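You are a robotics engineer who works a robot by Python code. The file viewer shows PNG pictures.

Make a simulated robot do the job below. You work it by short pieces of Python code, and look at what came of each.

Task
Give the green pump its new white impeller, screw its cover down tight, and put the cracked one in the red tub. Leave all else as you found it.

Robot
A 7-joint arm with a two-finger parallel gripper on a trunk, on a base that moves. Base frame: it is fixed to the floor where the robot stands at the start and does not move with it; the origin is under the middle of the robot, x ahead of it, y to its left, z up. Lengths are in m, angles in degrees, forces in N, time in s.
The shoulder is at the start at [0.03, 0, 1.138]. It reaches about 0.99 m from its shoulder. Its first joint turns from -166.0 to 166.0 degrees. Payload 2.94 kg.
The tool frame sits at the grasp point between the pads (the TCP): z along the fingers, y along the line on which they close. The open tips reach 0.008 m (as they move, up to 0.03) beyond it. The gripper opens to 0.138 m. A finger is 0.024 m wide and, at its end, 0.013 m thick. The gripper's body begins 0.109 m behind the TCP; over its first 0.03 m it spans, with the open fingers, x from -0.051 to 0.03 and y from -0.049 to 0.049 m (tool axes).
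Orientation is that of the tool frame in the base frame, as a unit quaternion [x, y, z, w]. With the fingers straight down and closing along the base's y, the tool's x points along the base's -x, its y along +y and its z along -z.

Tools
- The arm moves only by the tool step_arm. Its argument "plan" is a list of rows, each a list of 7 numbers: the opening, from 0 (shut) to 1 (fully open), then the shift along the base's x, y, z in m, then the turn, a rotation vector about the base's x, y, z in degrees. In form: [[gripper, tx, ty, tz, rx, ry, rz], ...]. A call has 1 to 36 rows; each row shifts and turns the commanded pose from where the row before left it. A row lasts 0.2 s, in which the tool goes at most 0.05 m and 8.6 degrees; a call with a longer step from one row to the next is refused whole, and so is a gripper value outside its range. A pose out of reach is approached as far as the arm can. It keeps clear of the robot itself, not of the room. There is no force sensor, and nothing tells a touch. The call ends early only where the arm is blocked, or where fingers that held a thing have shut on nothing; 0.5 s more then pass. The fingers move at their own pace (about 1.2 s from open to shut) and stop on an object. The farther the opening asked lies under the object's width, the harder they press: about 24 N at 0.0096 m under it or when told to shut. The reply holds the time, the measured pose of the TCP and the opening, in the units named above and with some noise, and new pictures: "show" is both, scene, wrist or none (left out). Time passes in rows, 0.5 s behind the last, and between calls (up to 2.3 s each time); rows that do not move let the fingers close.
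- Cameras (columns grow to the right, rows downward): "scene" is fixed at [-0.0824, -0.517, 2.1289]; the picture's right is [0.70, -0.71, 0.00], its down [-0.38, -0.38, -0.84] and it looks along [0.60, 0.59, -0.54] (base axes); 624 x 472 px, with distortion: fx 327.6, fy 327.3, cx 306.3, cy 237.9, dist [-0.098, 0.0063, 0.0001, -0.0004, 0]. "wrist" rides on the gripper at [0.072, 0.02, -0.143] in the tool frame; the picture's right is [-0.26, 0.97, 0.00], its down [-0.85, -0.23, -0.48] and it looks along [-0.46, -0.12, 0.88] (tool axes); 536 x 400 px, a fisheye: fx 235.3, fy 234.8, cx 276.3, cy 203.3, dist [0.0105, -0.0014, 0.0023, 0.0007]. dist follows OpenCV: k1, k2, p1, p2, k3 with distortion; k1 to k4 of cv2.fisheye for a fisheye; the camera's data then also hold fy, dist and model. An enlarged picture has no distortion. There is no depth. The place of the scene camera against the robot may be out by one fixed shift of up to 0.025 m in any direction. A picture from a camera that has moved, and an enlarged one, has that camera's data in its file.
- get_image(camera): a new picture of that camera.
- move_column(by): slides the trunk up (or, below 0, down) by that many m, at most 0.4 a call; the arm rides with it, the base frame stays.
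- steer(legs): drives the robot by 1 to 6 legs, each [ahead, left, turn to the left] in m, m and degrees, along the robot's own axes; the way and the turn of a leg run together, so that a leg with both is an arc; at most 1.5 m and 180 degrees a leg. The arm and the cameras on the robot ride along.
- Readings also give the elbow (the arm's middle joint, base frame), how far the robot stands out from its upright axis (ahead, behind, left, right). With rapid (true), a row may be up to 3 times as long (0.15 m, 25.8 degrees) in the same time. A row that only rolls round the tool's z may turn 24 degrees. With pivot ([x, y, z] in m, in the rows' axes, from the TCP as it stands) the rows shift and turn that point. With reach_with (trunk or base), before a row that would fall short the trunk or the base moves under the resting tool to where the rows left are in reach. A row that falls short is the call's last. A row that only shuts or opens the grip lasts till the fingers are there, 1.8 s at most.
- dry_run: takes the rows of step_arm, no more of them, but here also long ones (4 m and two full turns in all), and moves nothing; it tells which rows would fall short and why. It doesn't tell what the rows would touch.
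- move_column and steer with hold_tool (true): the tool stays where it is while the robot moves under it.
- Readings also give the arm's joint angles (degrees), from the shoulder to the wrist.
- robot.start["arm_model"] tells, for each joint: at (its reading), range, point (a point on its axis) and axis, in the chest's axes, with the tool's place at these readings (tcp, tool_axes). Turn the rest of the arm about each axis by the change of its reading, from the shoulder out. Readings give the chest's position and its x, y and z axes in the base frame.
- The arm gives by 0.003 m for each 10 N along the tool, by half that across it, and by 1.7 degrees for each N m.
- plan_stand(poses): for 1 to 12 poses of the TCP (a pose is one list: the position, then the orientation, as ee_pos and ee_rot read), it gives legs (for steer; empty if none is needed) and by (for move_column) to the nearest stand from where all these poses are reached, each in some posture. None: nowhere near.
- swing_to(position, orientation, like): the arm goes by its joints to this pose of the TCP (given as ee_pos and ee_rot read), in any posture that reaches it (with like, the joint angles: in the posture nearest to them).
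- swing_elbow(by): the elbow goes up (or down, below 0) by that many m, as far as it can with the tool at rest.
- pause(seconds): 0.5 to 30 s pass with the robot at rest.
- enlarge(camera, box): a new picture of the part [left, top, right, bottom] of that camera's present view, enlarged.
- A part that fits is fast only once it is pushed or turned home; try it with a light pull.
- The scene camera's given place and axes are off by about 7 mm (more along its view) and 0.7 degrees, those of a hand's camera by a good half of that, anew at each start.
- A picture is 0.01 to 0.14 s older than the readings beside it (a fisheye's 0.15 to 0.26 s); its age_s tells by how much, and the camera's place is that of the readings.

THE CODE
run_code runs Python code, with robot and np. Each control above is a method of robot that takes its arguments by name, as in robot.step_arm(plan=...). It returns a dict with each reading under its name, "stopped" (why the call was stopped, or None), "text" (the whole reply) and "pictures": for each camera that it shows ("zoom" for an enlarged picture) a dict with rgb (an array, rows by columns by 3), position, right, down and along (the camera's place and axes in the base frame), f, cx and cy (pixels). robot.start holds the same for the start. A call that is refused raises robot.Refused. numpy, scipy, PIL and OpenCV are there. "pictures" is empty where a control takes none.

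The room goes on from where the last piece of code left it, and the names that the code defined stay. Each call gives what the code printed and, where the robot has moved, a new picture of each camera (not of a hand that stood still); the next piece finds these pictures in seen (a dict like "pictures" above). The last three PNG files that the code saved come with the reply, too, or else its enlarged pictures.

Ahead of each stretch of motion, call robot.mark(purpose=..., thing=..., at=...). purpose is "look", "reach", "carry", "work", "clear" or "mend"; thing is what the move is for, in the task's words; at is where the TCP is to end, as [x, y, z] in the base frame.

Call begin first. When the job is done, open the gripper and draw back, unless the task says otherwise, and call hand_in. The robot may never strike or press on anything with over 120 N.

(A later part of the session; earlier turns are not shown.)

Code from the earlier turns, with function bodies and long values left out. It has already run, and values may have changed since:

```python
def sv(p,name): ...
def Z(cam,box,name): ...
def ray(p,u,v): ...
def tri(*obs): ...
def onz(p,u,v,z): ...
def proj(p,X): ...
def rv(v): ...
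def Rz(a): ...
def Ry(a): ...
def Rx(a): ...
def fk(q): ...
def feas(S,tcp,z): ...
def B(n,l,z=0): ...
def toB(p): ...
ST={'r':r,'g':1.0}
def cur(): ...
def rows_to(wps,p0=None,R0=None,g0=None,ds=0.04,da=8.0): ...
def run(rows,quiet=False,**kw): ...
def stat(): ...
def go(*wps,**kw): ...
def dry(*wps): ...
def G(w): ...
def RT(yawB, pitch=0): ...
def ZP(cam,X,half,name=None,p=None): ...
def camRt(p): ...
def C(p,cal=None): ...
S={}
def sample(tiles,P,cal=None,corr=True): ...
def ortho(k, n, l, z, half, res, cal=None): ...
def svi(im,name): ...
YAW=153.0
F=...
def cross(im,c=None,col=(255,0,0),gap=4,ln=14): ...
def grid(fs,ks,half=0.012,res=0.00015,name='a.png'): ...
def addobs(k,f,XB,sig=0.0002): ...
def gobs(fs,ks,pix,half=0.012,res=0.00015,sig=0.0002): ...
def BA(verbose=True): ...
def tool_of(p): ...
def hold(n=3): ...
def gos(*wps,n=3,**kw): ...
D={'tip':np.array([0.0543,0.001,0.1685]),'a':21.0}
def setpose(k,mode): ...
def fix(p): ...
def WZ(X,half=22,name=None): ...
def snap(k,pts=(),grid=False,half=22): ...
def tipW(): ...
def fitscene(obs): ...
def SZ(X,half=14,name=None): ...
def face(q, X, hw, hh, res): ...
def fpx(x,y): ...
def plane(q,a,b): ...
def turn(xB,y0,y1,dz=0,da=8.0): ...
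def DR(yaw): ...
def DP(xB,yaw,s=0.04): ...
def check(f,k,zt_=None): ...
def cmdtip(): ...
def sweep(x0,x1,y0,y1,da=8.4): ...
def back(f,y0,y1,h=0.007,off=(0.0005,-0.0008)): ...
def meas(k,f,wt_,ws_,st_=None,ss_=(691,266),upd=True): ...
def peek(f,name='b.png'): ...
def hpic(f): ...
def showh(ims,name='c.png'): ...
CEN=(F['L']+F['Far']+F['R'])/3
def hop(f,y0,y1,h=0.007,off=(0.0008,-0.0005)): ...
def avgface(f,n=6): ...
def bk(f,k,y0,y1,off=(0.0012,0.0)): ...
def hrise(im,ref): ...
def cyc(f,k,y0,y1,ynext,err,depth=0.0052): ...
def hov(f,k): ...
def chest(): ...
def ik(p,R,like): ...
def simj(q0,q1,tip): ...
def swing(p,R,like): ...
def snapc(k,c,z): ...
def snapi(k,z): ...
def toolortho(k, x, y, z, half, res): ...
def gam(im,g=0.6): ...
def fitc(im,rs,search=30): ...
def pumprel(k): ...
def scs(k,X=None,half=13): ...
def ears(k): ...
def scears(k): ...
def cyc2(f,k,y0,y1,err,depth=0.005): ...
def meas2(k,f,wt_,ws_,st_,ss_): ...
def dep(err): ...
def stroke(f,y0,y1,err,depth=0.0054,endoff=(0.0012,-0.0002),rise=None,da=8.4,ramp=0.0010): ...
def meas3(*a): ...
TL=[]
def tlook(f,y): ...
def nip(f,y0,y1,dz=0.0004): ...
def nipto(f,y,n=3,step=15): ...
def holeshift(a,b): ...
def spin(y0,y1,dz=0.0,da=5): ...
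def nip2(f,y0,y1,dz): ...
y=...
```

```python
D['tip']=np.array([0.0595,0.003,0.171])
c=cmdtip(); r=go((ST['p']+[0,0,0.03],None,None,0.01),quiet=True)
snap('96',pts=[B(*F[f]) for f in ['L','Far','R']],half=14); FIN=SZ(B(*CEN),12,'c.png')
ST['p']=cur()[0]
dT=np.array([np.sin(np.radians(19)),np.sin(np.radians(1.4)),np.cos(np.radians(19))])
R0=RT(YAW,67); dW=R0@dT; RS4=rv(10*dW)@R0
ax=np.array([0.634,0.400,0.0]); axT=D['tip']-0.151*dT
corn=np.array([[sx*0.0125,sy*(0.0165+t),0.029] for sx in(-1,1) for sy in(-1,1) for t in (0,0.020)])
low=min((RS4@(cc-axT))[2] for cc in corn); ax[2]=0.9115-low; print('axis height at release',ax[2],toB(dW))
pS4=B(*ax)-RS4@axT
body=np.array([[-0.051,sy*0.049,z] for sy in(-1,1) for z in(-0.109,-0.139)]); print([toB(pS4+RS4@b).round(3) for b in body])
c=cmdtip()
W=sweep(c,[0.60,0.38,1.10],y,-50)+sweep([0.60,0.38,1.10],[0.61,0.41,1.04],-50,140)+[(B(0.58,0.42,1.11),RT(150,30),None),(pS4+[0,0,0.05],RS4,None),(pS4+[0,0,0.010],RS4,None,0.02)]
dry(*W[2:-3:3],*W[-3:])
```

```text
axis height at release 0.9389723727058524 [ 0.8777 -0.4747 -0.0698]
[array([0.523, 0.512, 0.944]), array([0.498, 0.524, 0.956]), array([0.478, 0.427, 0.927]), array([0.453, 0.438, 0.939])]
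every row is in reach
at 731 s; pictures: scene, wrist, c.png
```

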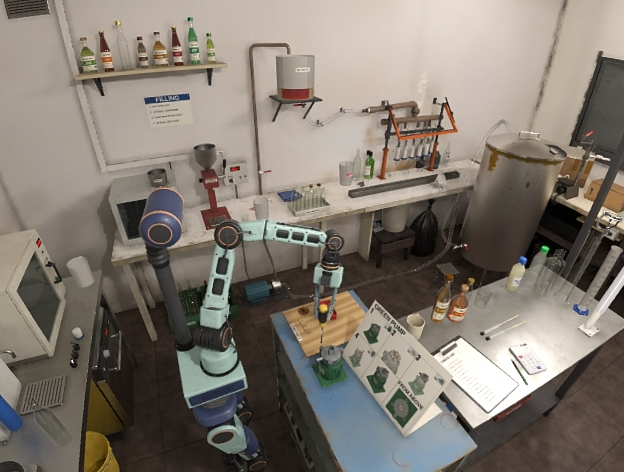

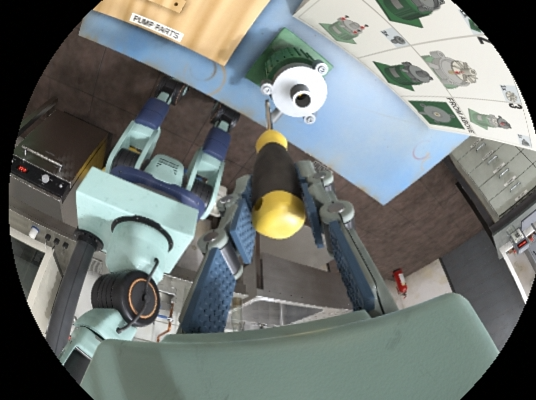

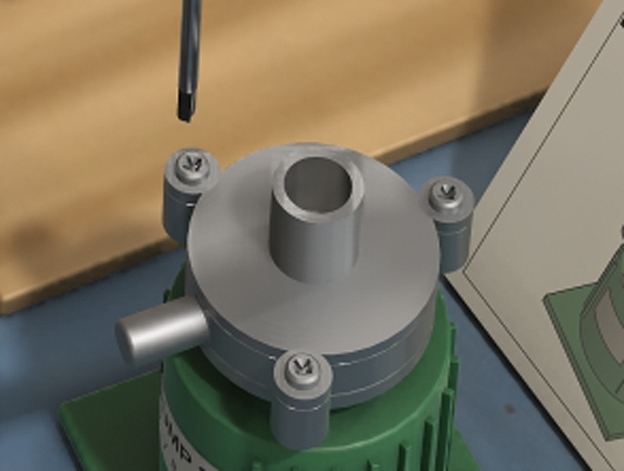

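```python
import inspect
print(stat())
print(ST)
print('W:')
for w in W:
    print(None if w[0] is None else np.round(toB(w[0]),4), None if w[1] is None else np.round(w[1].as_quat() if hasattr(w[1],'as_quat') else w[1],3).tolist(), w[2:])
print(np.round(toB(pS4),4))
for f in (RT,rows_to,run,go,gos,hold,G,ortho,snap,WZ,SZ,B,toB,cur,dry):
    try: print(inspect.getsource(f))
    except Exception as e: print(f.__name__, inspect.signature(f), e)
```

```text
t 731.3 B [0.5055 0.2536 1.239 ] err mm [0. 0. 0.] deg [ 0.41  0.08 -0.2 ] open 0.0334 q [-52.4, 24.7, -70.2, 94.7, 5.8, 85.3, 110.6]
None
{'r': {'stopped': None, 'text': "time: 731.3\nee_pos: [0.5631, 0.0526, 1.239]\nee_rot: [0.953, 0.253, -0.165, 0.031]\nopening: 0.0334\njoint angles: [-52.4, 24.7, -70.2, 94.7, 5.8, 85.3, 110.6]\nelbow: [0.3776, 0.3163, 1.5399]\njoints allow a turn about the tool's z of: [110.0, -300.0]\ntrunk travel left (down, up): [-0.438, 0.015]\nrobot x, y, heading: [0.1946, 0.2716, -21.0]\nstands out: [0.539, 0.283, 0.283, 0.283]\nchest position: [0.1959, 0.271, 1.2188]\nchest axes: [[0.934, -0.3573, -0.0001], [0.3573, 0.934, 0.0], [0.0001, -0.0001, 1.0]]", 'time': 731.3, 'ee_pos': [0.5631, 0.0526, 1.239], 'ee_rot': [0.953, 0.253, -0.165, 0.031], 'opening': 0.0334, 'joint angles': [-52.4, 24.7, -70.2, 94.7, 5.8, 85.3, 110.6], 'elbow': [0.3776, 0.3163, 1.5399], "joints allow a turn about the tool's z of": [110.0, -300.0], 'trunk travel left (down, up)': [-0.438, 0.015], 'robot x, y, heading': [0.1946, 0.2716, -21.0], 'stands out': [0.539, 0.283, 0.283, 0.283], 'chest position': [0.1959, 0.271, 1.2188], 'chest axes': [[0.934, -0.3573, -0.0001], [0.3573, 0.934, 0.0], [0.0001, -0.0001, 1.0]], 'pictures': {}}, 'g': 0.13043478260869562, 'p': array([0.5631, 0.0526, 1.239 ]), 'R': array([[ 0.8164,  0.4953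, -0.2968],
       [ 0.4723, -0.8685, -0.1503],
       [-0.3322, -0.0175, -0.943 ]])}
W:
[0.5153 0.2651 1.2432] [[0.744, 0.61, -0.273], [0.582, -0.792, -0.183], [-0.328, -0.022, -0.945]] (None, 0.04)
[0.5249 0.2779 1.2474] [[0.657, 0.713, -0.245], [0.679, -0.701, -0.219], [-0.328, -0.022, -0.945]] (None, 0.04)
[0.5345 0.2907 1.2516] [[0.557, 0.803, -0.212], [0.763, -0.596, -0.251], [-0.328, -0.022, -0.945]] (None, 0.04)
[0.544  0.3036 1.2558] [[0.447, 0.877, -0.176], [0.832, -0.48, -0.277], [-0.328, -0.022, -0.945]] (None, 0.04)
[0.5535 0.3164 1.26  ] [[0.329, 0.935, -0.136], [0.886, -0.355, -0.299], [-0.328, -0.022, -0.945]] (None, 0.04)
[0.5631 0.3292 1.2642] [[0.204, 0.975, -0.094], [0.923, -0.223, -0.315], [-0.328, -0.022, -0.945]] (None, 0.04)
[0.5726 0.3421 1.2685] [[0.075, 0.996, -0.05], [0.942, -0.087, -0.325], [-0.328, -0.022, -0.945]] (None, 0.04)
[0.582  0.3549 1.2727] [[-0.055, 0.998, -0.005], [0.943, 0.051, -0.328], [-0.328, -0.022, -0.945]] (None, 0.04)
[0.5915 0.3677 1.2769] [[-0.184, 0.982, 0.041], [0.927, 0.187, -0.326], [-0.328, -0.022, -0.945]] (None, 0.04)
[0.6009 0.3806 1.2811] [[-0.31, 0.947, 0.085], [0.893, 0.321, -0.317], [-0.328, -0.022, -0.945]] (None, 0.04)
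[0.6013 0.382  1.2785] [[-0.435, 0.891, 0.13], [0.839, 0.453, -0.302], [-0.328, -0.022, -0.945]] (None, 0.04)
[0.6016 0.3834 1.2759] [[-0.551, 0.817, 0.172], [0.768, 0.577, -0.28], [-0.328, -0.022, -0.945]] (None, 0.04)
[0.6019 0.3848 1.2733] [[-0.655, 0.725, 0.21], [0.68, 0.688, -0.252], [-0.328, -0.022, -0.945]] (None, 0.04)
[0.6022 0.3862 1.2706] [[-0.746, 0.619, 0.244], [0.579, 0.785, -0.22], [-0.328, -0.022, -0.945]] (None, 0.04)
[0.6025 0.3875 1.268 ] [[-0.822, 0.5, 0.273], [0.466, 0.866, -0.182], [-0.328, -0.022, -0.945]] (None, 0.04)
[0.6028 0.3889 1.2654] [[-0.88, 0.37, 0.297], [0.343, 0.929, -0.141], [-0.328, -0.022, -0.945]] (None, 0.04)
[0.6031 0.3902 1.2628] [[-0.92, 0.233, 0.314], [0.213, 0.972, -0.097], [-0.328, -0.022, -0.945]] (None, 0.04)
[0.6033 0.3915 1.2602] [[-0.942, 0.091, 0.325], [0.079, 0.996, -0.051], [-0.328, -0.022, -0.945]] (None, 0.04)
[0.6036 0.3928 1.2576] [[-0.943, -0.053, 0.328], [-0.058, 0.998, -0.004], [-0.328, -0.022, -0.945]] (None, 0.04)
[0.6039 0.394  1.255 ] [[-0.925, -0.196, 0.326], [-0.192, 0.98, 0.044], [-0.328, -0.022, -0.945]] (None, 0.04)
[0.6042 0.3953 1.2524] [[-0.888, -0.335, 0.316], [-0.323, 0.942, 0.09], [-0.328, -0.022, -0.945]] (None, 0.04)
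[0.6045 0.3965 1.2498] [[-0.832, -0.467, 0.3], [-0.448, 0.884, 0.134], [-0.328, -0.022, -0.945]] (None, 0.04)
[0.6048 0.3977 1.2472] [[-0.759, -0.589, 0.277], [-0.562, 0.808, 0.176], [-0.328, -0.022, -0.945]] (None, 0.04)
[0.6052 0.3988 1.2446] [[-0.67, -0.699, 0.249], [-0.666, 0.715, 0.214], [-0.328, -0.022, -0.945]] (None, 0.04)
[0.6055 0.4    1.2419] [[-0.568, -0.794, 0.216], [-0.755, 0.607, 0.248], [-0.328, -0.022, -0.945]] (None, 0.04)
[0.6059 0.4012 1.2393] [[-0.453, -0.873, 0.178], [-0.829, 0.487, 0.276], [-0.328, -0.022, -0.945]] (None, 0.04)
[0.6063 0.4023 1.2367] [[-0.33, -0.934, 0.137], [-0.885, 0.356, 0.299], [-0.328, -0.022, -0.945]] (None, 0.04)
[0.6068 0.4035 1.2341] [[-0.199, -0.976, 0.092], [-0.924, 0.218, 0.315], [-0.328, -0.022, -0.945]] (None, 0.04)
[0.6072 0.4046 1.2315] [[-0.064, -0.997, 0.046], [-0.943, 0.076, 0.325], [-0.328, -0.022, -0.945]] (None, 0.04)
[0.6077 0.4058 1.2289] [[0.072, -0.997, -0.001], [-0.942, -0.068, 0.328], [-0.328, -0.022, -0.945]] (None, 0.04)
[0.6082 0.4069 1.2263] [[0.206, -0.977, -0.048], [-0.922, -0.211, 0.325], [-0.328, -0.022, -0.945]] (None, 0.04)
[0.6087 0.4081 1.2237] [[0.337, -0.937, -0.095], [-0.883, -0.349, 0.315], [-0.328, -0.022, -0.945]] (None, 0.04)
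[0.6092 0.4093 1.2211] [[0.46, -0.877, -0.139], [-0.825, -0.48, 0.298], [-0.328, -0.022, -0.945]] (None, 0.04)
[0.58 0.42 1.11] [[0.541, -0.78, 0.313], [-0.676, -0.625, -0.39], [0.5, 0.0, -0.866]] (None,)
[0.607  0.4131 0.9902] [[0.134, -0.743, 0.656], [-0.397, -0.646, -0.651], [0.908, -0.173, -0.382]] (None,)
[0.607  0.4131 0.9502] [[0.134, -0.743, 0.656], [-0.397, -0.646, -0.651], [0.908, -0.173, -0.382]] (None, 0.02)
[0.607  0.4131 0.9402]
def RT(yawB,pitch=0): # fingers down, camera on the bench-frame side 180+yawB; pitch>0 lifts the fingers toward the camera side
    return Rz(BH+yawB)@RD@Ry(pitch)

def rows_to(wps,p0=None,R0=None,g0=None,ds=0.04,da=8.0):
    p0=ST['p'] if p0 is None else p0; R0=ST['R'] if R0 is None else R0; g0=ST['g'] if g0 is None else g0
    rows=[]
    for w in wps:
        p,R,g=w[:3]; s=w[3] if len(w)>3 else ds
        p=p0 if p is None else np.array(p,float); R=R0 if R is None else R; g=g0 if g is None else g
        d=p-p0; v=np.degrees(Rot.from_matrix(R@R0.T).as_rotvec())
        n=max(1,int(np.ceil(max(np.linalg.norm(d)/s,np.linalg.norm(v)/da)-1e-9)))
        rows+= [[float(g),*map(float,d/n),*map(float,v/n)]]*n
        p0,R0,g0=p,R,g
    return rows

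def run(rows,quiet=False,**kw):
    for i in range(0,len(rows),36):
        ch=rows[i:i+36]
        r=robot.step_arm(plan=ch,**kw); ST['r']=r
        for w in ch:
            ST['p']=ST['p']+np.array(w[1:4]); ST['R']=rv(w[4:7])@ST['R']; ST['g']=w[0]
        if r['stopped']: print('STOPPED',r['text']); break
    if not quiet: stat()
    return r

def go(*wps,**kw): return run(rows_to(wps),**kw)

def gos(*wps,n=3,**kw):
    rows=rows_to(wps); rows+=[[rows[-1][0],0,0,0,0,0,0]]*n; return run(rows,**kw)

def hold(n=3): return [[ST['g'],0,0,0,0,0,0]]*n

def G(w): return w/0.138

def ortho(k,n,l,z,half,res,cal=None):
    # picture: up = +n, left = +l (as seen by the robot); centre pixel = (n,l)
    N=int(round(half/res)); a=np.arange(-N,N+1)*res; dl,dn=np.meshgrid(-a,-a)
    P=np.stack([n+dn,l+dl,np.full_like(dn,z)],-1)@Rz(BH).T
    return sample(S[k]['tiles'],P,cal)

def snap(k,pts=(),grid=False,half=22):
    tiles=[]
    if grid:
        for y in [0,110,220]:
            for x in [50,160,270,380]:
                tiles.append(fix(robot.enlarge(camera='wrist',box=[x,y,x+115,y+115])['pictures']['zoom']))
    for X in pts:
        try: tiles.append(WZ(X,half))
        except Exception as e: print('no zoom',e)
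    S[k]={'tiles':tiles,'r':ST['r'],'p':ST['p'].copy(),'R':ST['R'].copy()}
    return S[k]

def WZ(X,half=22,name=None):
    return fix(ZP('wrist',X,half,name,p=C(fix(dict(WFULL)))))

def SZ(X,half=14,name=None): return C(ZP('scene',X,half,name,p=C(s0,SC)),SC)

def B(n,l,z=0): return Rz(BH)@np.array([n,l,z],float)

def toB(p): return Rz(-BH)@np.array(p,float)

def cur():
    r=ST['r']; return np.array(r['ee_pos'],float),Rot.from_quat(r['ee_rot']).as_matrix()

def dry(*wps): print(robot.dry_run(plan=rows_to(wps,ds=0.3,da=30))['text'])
at 731 s; pictures: none, as the robot has not moved
```

```python
from PIL import Image
r=robot.enlarge(camera='scene',box=[230,150,430,350]); print(r['pictures'].keys())
Image.fromarray(r['pictures']['zoom']['rgb']).save('a.png')
r=robot.get_image(camera='wrist'); Image.fromarray(r['pictures']['wrist']['rgb']).resize((1072,800)).save('b.png')
r=robot.get_image(camera='scene'); Image.fromarray(r['pictures']['scene']['rgb']).resize((1248,944)).save('c.png')
```

```text
dict_keys(['zoom'])
at 731 s; pictures: a.png, b.png, c.png
```

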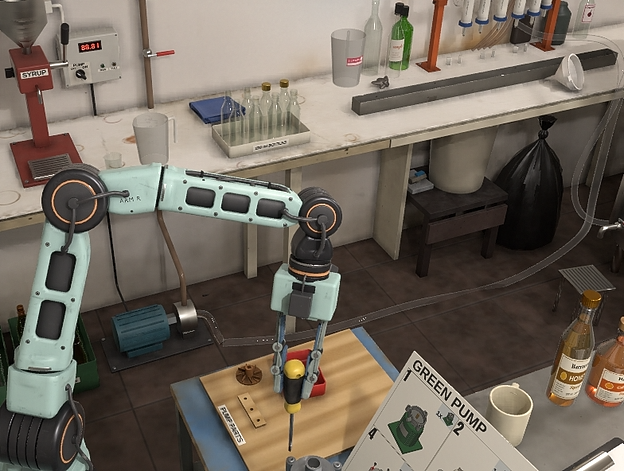

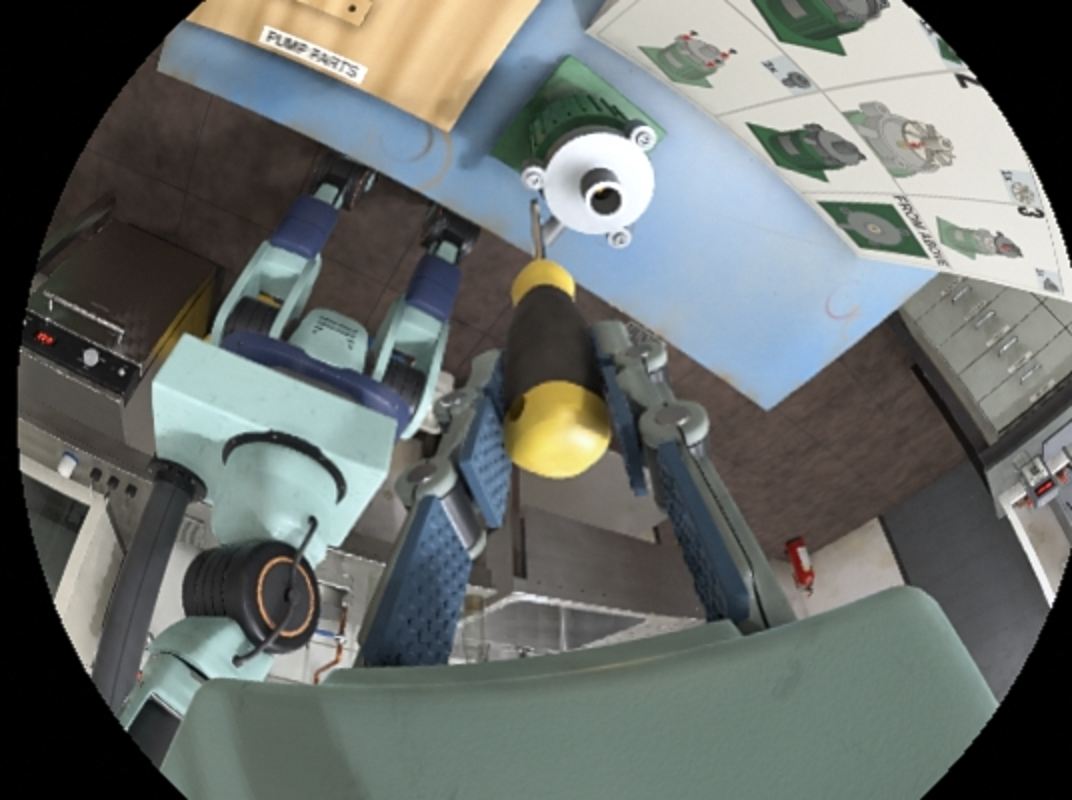

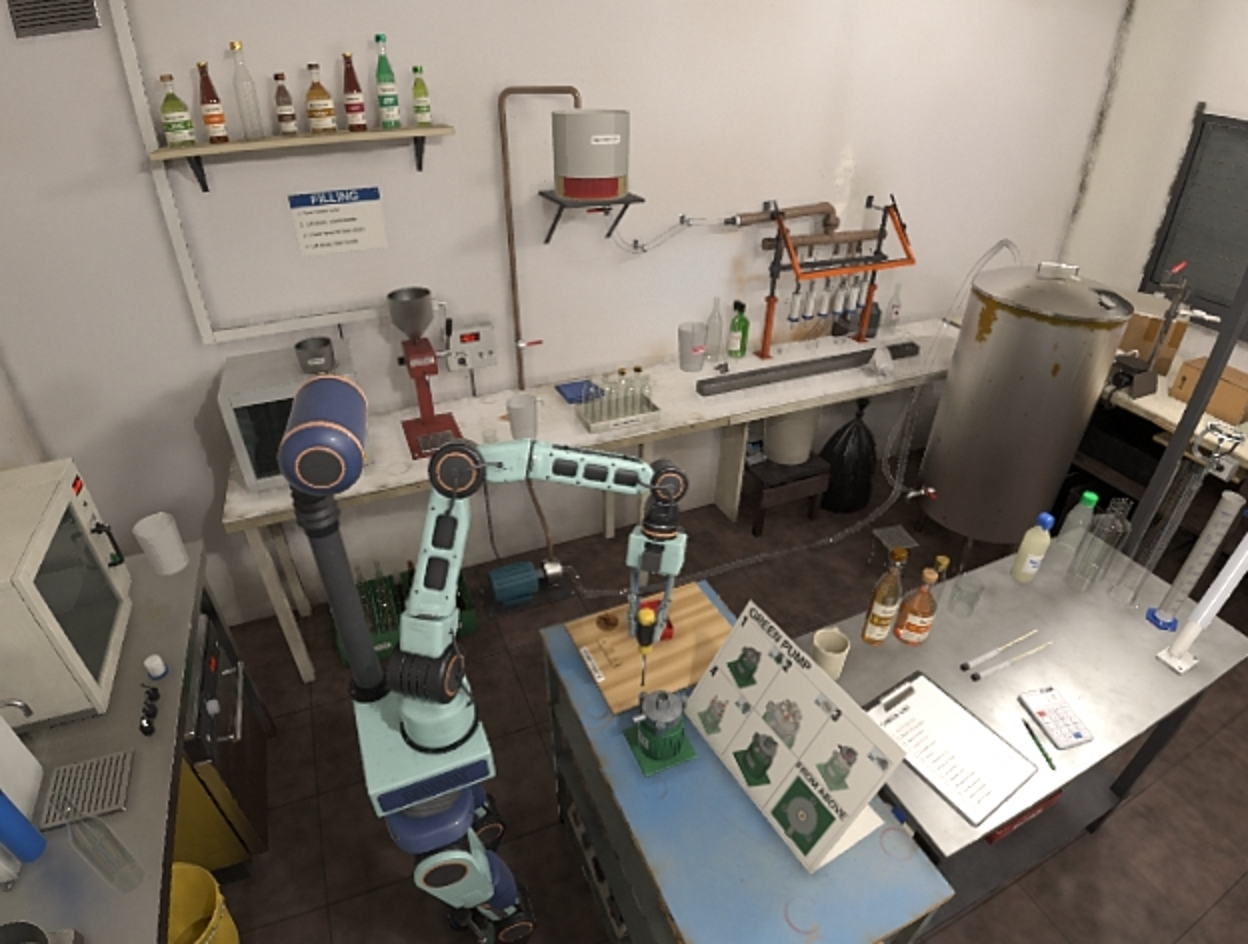

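```python
robot.mark(purpose='carry',thing='screwdriver',at=[float(v) for v in pS4])
r=run(rows_to(W,da=8.55)+hold(2))
print(r['elbow'])
r=robot.enlarge(camera='scene',box=[270,270,390,390]); Image.fromarray(r['pictures']['zoom']['rgb']).save('a.png')
```

```text
t 741.7 B [0.6071 0.4127 0.9492] err mm [ 0.0108 -0.425  -1.0462] deg [ 0.   -0.13  0.45] open 0.0334 q [-99.6, 97.7, -63.4, 129.9, -12.8, -13.5, -46.4]
[0.324, 0.6022, 1.1555]
at 742 s; pictures: scene, wrist, a.png
```

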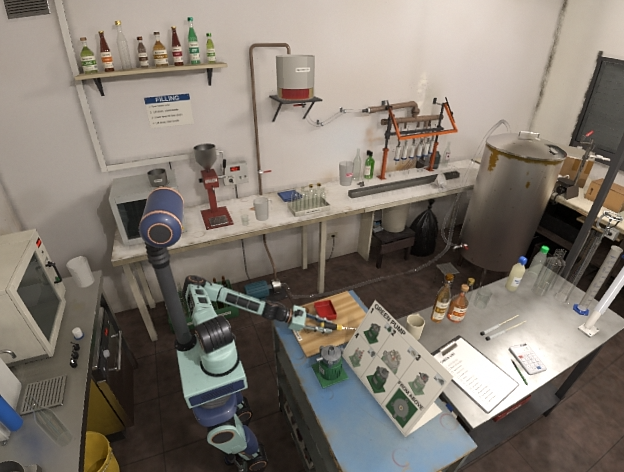

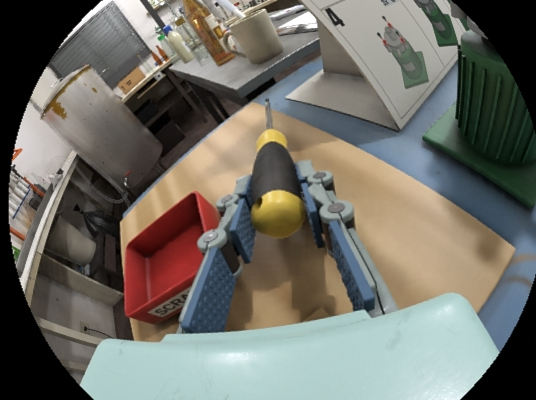

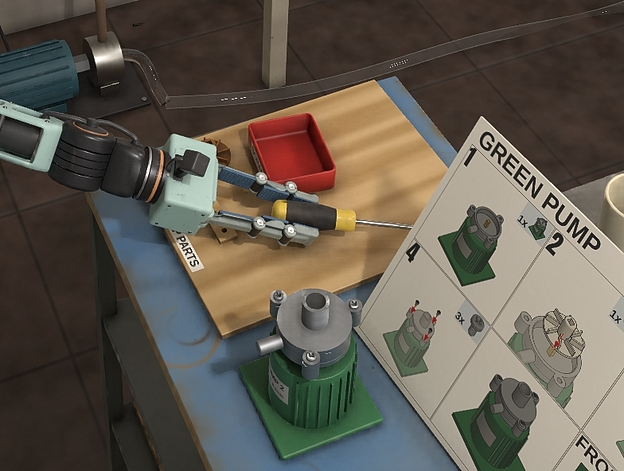

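```python
robot.mark(purpose='carry',thing='screwdriver',at=[float(v) for v in pS4])
rows=rows_to([(pS4+np.array([0,0,0.0005]),None,None,0.005)])+hold(1)
rows+=[[G(w),0,0,0,0,0,0] for w in (0.028,0.032,0.036,0.036,0.040,0.040,0.044,0.048)]+[[G(0.048),0,0,0,0,0,0]]*2
r=run(rows)
r=robot.enlarge(camera='scene',box=[290,290,370,370]); Image.fromarray(r['pictures']['zoom']['rgb']).save('a.png')
r=robot.enlarge(camera='wrist',box=[190,90,370,270]); Image.fromarray(r['pictures']['zoom']['rgb']).save('b.png')
```

```text
t 744.8 B [0.6055 0.4121 0.9409] err mm [-1.7892 -0.425   0.1538] deg [-0.17 -0.04  0.33] open 0.0485 q [-99.6, 98.8, -62.6, 129.1, -12.1, -13.2, -45.9]
at 745 s; pictures: scene, wrist, a.png, b.png
```

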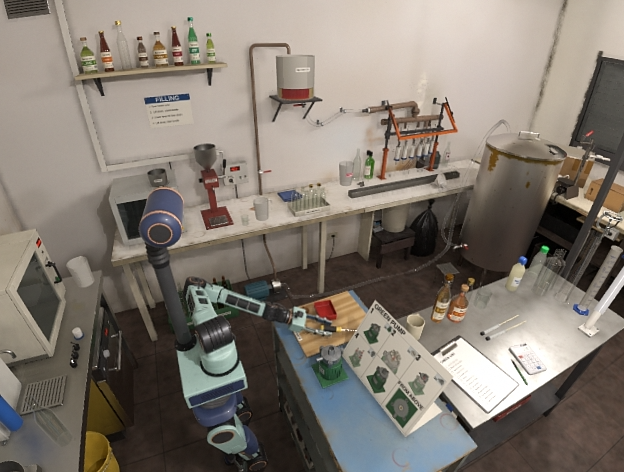

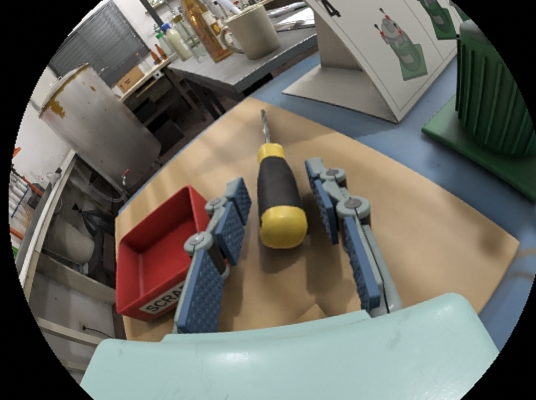

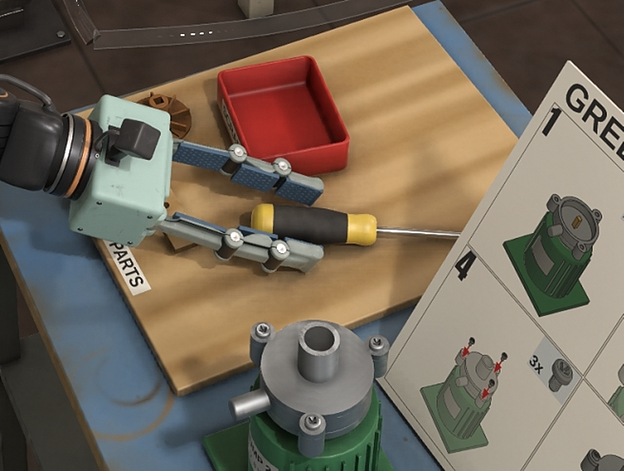

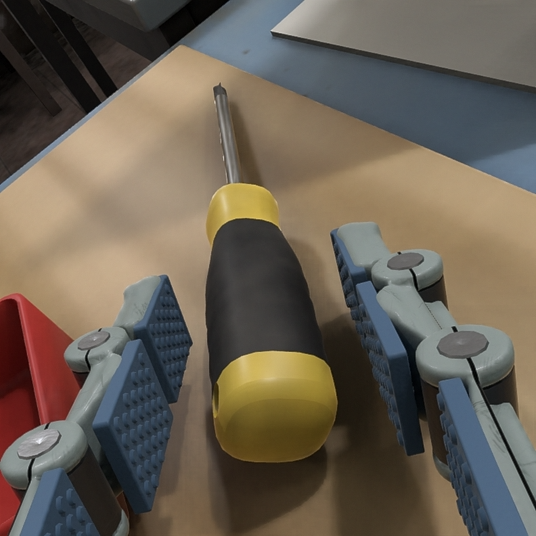

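```python
wf=robot.get_image(camera='wrist')['pictures']['wrist']; WFULL=wf
z1=fix(robot.enlarge(camera='wrist',box=[190,90,370,270])['pictures']['zoom'])
S['lay']={'tiles':[z1],'r':ST['r'],'p':ST['p'].copy(),'R':ST['R'].copy()}
im=ortho('lay',0.67,0.385,0.9245,0.12,0.0003)
svi(im,'a.png')
R=ST['R'];p=ST['p']
for s in(-1,1):
    print(s,np.round(toB(p+R@np.array([-0.012,s*0.024,0.027])),4))
```

```text
-1 [0.6376 0.428  0.9237]
1 [0.6157 0.3861 0.9154]
at 745 s; pictures: a.png
```

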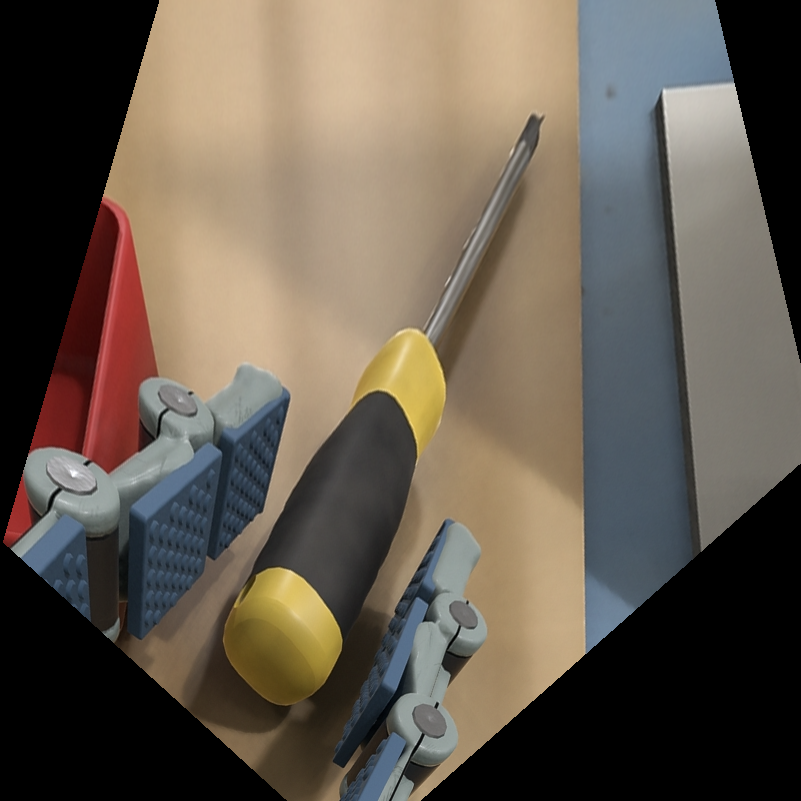

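```python
dd=np.array([np.cos(np.radians(-25.5)),np.sin(np.radians(-25.5)),0]); rr=np.array([dd[1],-dd[0],0])
A0=np.array([0.6267,0.4051,0.910])
Rq=RT(154,67); wq=0.056
def tcp_for(x,z): return B(*(A0+rr*x+np.array([0,0,z])))-Rq@np.array([-0.012,-wq/2,0.027])
GP=np.array([0.615,0.3825,0.99])
W1=[(tcp_for(-0.017,0.008),Rq,G(wq),0.007),(tcp_for(0.005,0.026),None,None,0.005),(tcp_for(0.011,0.034),None,None,0.005)]
W2=[(B(*GP),RT(154.5),G(0.052))]
for w in W1: print(np.round(toB(w[0]),4))
dry(*W1,*W2)
print(robot.dry_run(plan=rows_to(W1+W2))['text'])
```

```text
[0.6036 0.4041 0.9396]
[0.5941 0.3843 0.9576]
[0.5916 0.3788 0.9656]
every row is in reach
every row is in reach
at 745 s; pictures: scene, wrist
```

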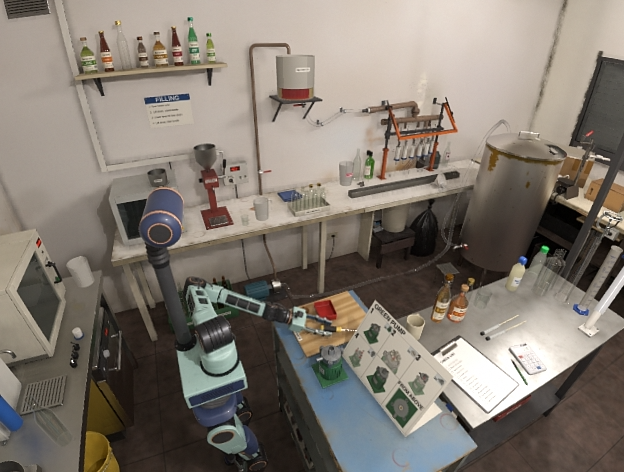

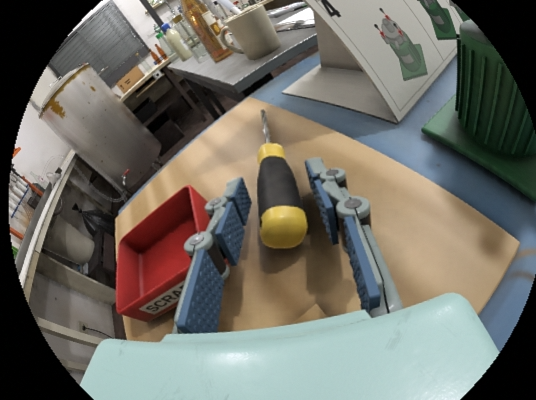

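```python
robot.mark(purpose='mend',thing='screwdriver',at=[float(v) for v in W1[-1][0]])
r=run(rows_to(W1))
r=robot.enlarge(camera='scene',box=[290,290,370,370]); Image.fromarray(r['pictures']['zoom']['rgb']).save('a.png')
r=robot.enlarge(camera='wrist',box=[190,120,370,300]); Image.fromarray(r['pictures']['zoom']['rgb']).save('b.png')
```

```text
t 747.1 B [0.592  0.3791 0.9655] err mm [ 0.5273  0.0205 -0.0958] deg [ 0.08 -0.07  0.14] open 0.0563 q [-99.5, 97.2, -64.6, 134.8, -18.6, -16.6, -51.9]
at 747 s; pictures: scene, wrist, a.png, b.png
```

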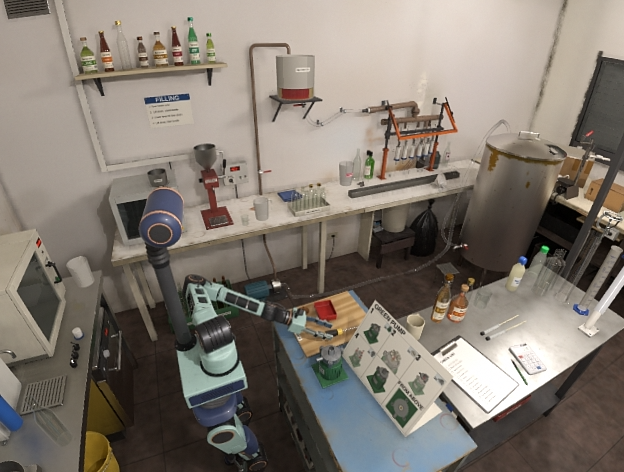

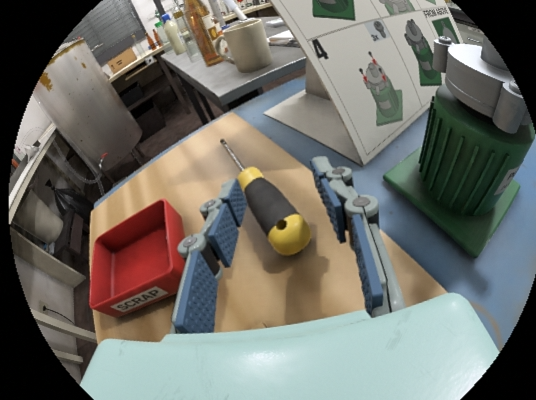

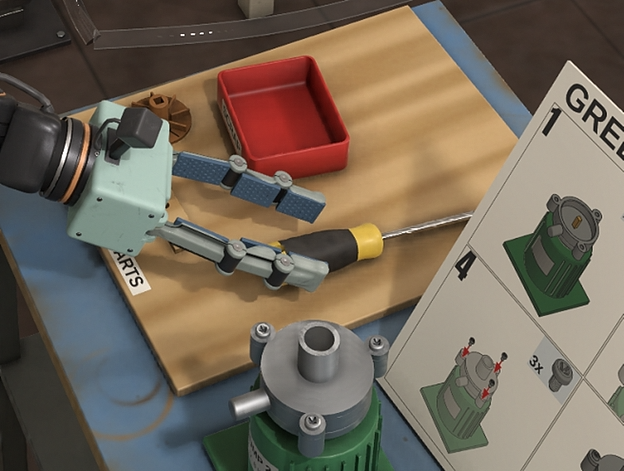

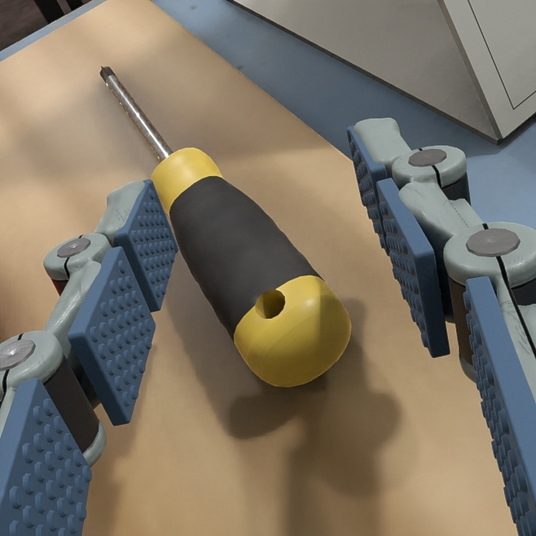

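```python
wf=robot.get_image(camera='wrist')['pictures']['wrist']; WFULL=wf
z1=fix(robot.enlarge(camera='wrist',box=[190,110,350,270])['pictures']['zoom'])
S['lay2']={'tiles':[z1],'r':ST['r'],'p':ST['p'].copy(),'R':ST['R'].copy()}
im=ortho('lay2',0.67,0.385,0.9245,0.12,0.0003); svi(cross(im),'a.png')
im=ortho('lay2',0.60,0.395,0.939,0.04,0.0001); svi(cross(im),'b.png')
print(toB(C(z1)['position']))
```

```text
[0.4933 0.4057 1.0845]
at 747 s; pictures: a.png, b.png
```

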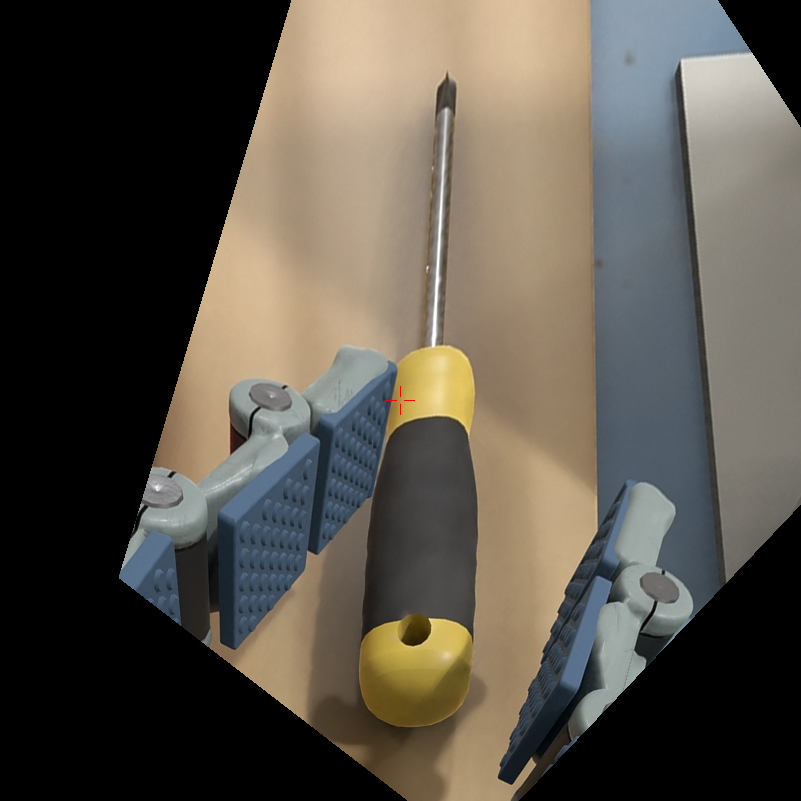

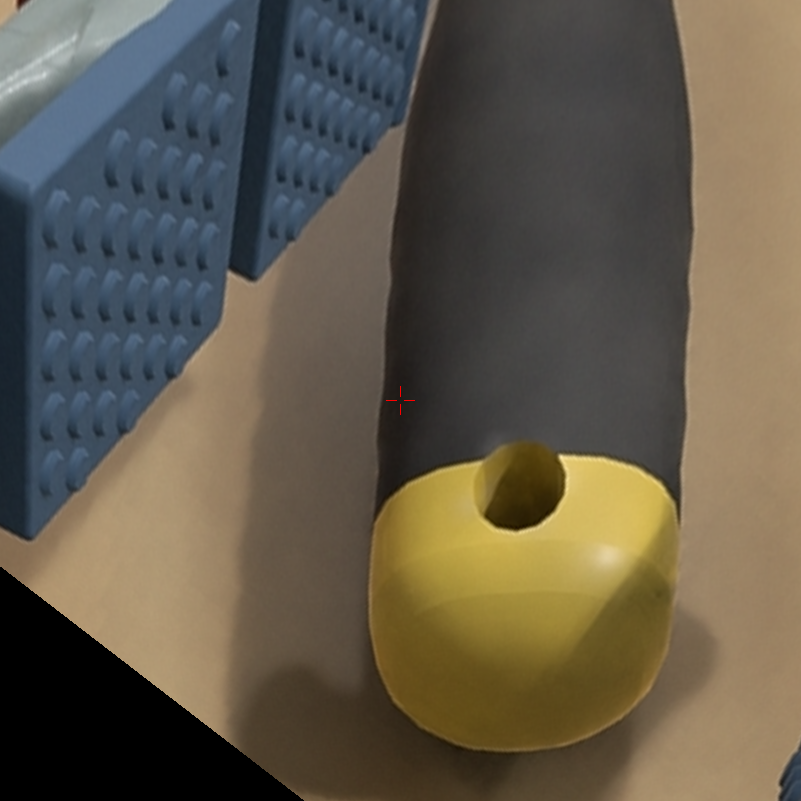

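```python
GP=np.array([0.6185,0.3805,0.9425])
W2=[(B(0.600,0.379,0.982),RT(157,55),G(0.052)),(B(GP[0],GP[1],0.985),RT(176.3),G(0.052))]
t=robot.dry_run(plan=rows_to(W2+[(B(*GP),None,None)]))['text']; print(t)
if t.startswith('every'):
    robot.mark(purpose='reach',thing='screwdriver',at=[float(v) for v in B(*GP)])
    r=gos(*W2,n=2); print(r['elbow'])
    WFULL=robot.get_image(camera='wrist')['pictures']['wrist']
    snap('g2',pts=[B(0.63,0.38,0.925)],half=70)
    svi(cross(ortho('g2',GP[0],GP[1],0.925,0.08,0.0002)),'a.png')
```

```text
every row is in reach
t 749.9 B [0.6182 0.3795 0.9848] err mm [-0.6681 -0.8376 -0.2   ] deg [ 0.22 -0.05 -0.18] open 0.0523 q [-48.4, 56.2, -62.7, 100.0, -123.0, -61.8, -30.5]
[0.5117, 0.3737, 1.4088]
at 750 s; pictures: scene, wrist, a.png
```

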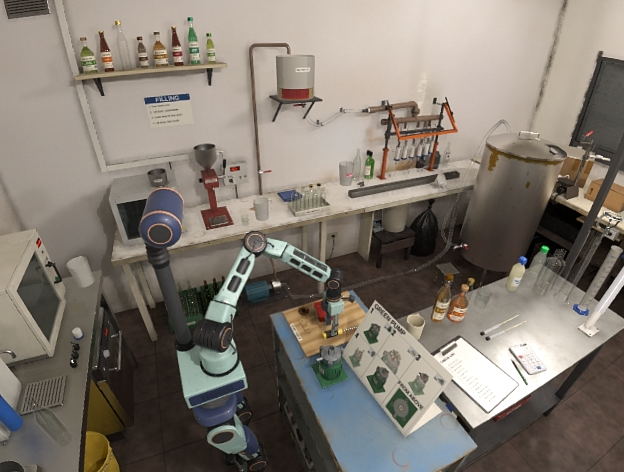

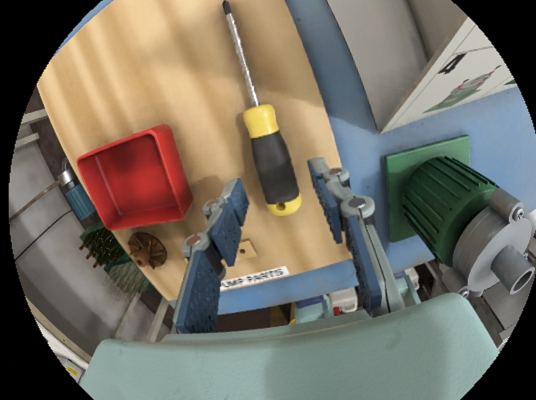

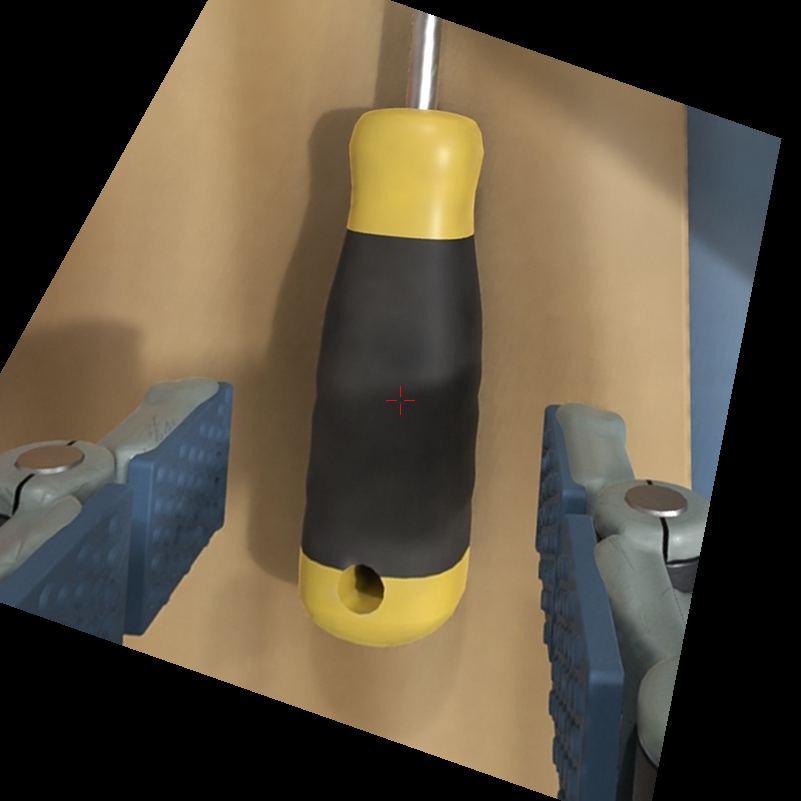

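```python
snap('tub',pts=[B(0.66,0.53,0.93)],half=75); 
S['tub']['tiles'].append(WZ(B(0.565,0.578,0.925),30))
svi(cross(ortho('tub',0.66,0.53,0.95,0.08,0.0002)),'b.png')
svi(cross(ortho('tub',0.565,0.578,0.94,0.04,0.0001)),'c.png')
robot.mark(purpose='reach',thing='screwdriver',at=[float(v) for v in B(*GP)])
r=run(rows_to([(B(0.6185,0.3808,0.9425),None,None,0.022)])+[[G(0.018),0,0,0,0,0,0]]*2)
PUT=B(0.670,0.3768,0.9422)
W3=[(B(0.6185,0.383,0.965),RT(176.3),None,0.025),(B(0.614,0.400,0.997),RT(166),None),(B(0.60,0.45,1.005),RT(140),None),(B(0.585,0.47,1.005),RT(115),None),(B(0.59,0.465,1.005),RT(50),None),(B(0.655,0.39,0.99),RT(9),None),(B(0.670,0.3768,0.96),RT(1.6),None),(PUT,None,None,0.009)]
print(robot.dry_run(plan=rows_to(W3,da=8.5))['text'],len(rows_to(W3,da=8.5)))
```

```text
t 751.6 B [0.6183 0.3796 0.9413] err mm [-0.5771 -1.0171 -1.2   ] deg [ 0.22 -0.05 -0.18] open 0.0335 q [-46.4, 59.6, -58.7, 100.3, -119.5, -57.9, -32.4]
every row is in reach 26
at 752 s; pictures: scene, wrist, b.png, c.png
```

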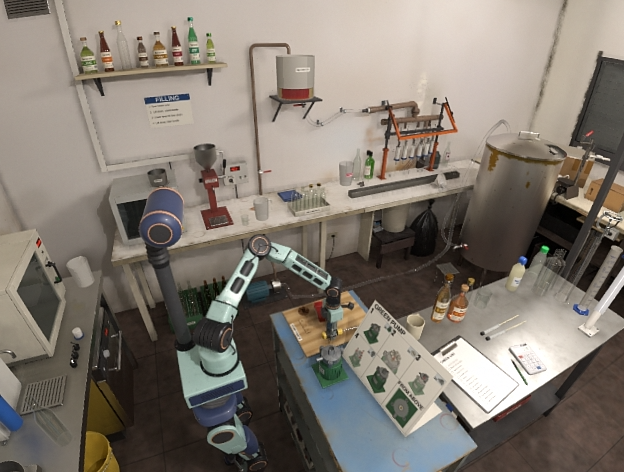

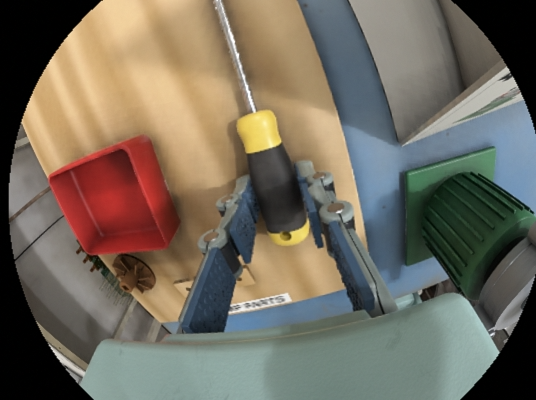

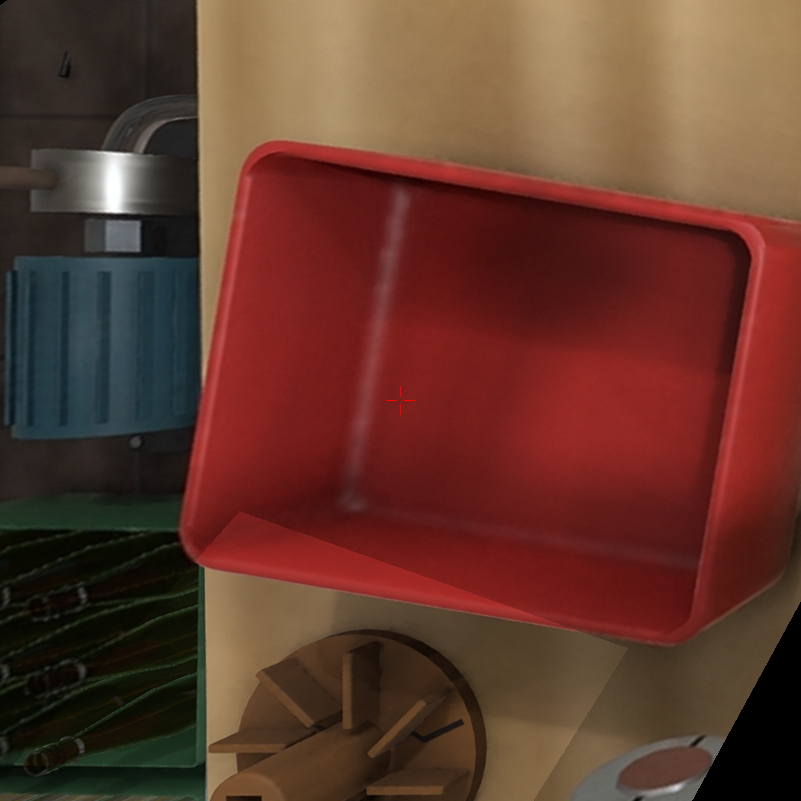

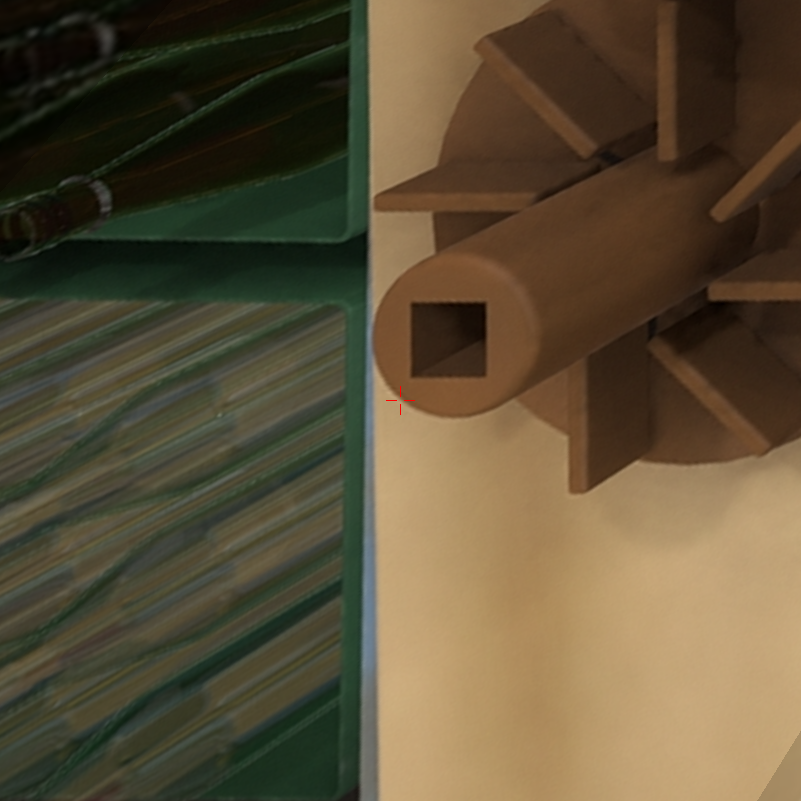

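```python
robot.mark(purpose='carry',thing='screwdriver',at=[float(v) for v in PUT])
r=run(rows_to(W3,da=8.5)); print(r['elbow'])
r=robot.enlarge(camera='scene',box=[290,290,370,370]); Image.fromarray(r['pictures']['zoom']['rgb']).save('a.png')
```

```text
t 757.2 B [0.67   0.3767 0.9404] err mm [-0.0062 -0.0829 -1.8   ] deg [-0.11  0.02  0.12] open 0.0335 q [-47.0, 78.7, -76.8, 87.7, -102.2, -77.5, 140.6]
[0.5566, 0.3852, 1.2808]
at 757 s; pictures: scene, wrist, a.png
```

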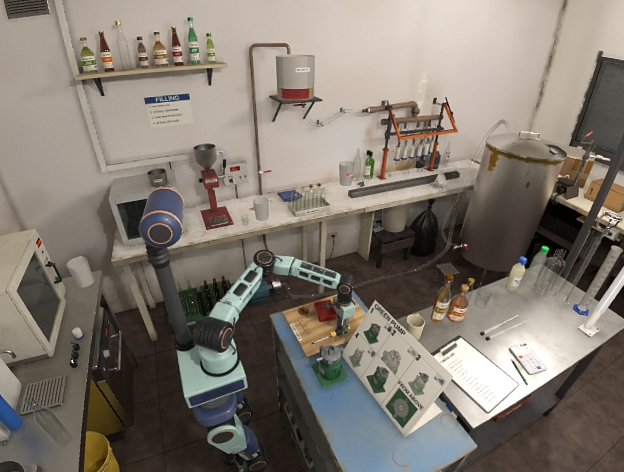

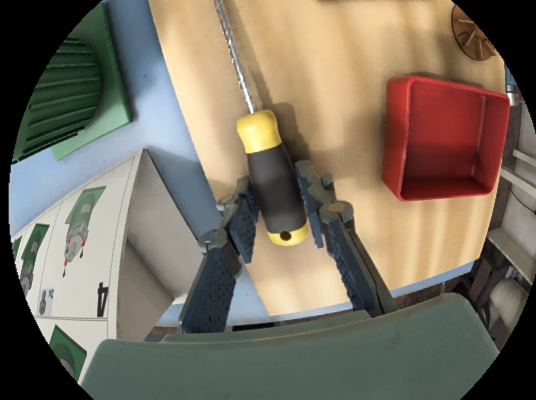

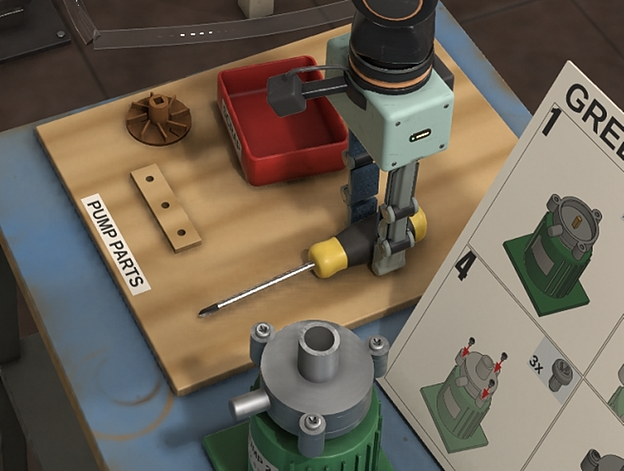

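```python
robot.mark(purpose='clear',thing='screwdriver',at=[float(v) for v in B(0.668,0.380,0.985)])
r=run([[G(0.05),0,0,0,0,0,0]]+rows_to([(B(0.669,0.378,0.982),None,G(0.05),0.025)]),quiet=True)
robot.mark(purpose='reach',thing='cracked impeller',at=[float(v) for v in B(0.565,0.578,0.9545)])
W4=[(B(0.652,0.412,1.003),RT(1),G(0.034)),(B(0.58,0.55,1.003),RT(0),None),(B(0.565,0.578,0.98),RT(0),None)]
r=gos(*W4,n=2); print(r['elbow'])
WFULL=robot.get_image(camera='wrist')['pictures']['wrist']
snap('old',pts=[B(0.565,0.578,0.93)],half=45)
S['old']['tiles'].append(WZ(B(0.66,0.52,0.93),70))
svi(cross(ortho('old',0.565,0.578,0.935,0.04,0.0001)),'a.png')
svi(np.hstack([cross(ortho(k,0.66,0.525,0.94,0.08,0.0003)) for k in('tub','old')]),'b.png')
```

```text
t 760.7 B [0.5668 0.5772 0.9779] err mm [ 1.4352 -1.3806 -2.1   ] deg [-0.02 -0.11  0.21] open 0.0341 q [-76.4, 75.6, -81.7, 97.3, -103.4, -80.1, 161.5]
[0.4499, 0.5288, 1.3034]
at 761 s; pictures: scene, wrist, a.png, b.png
```

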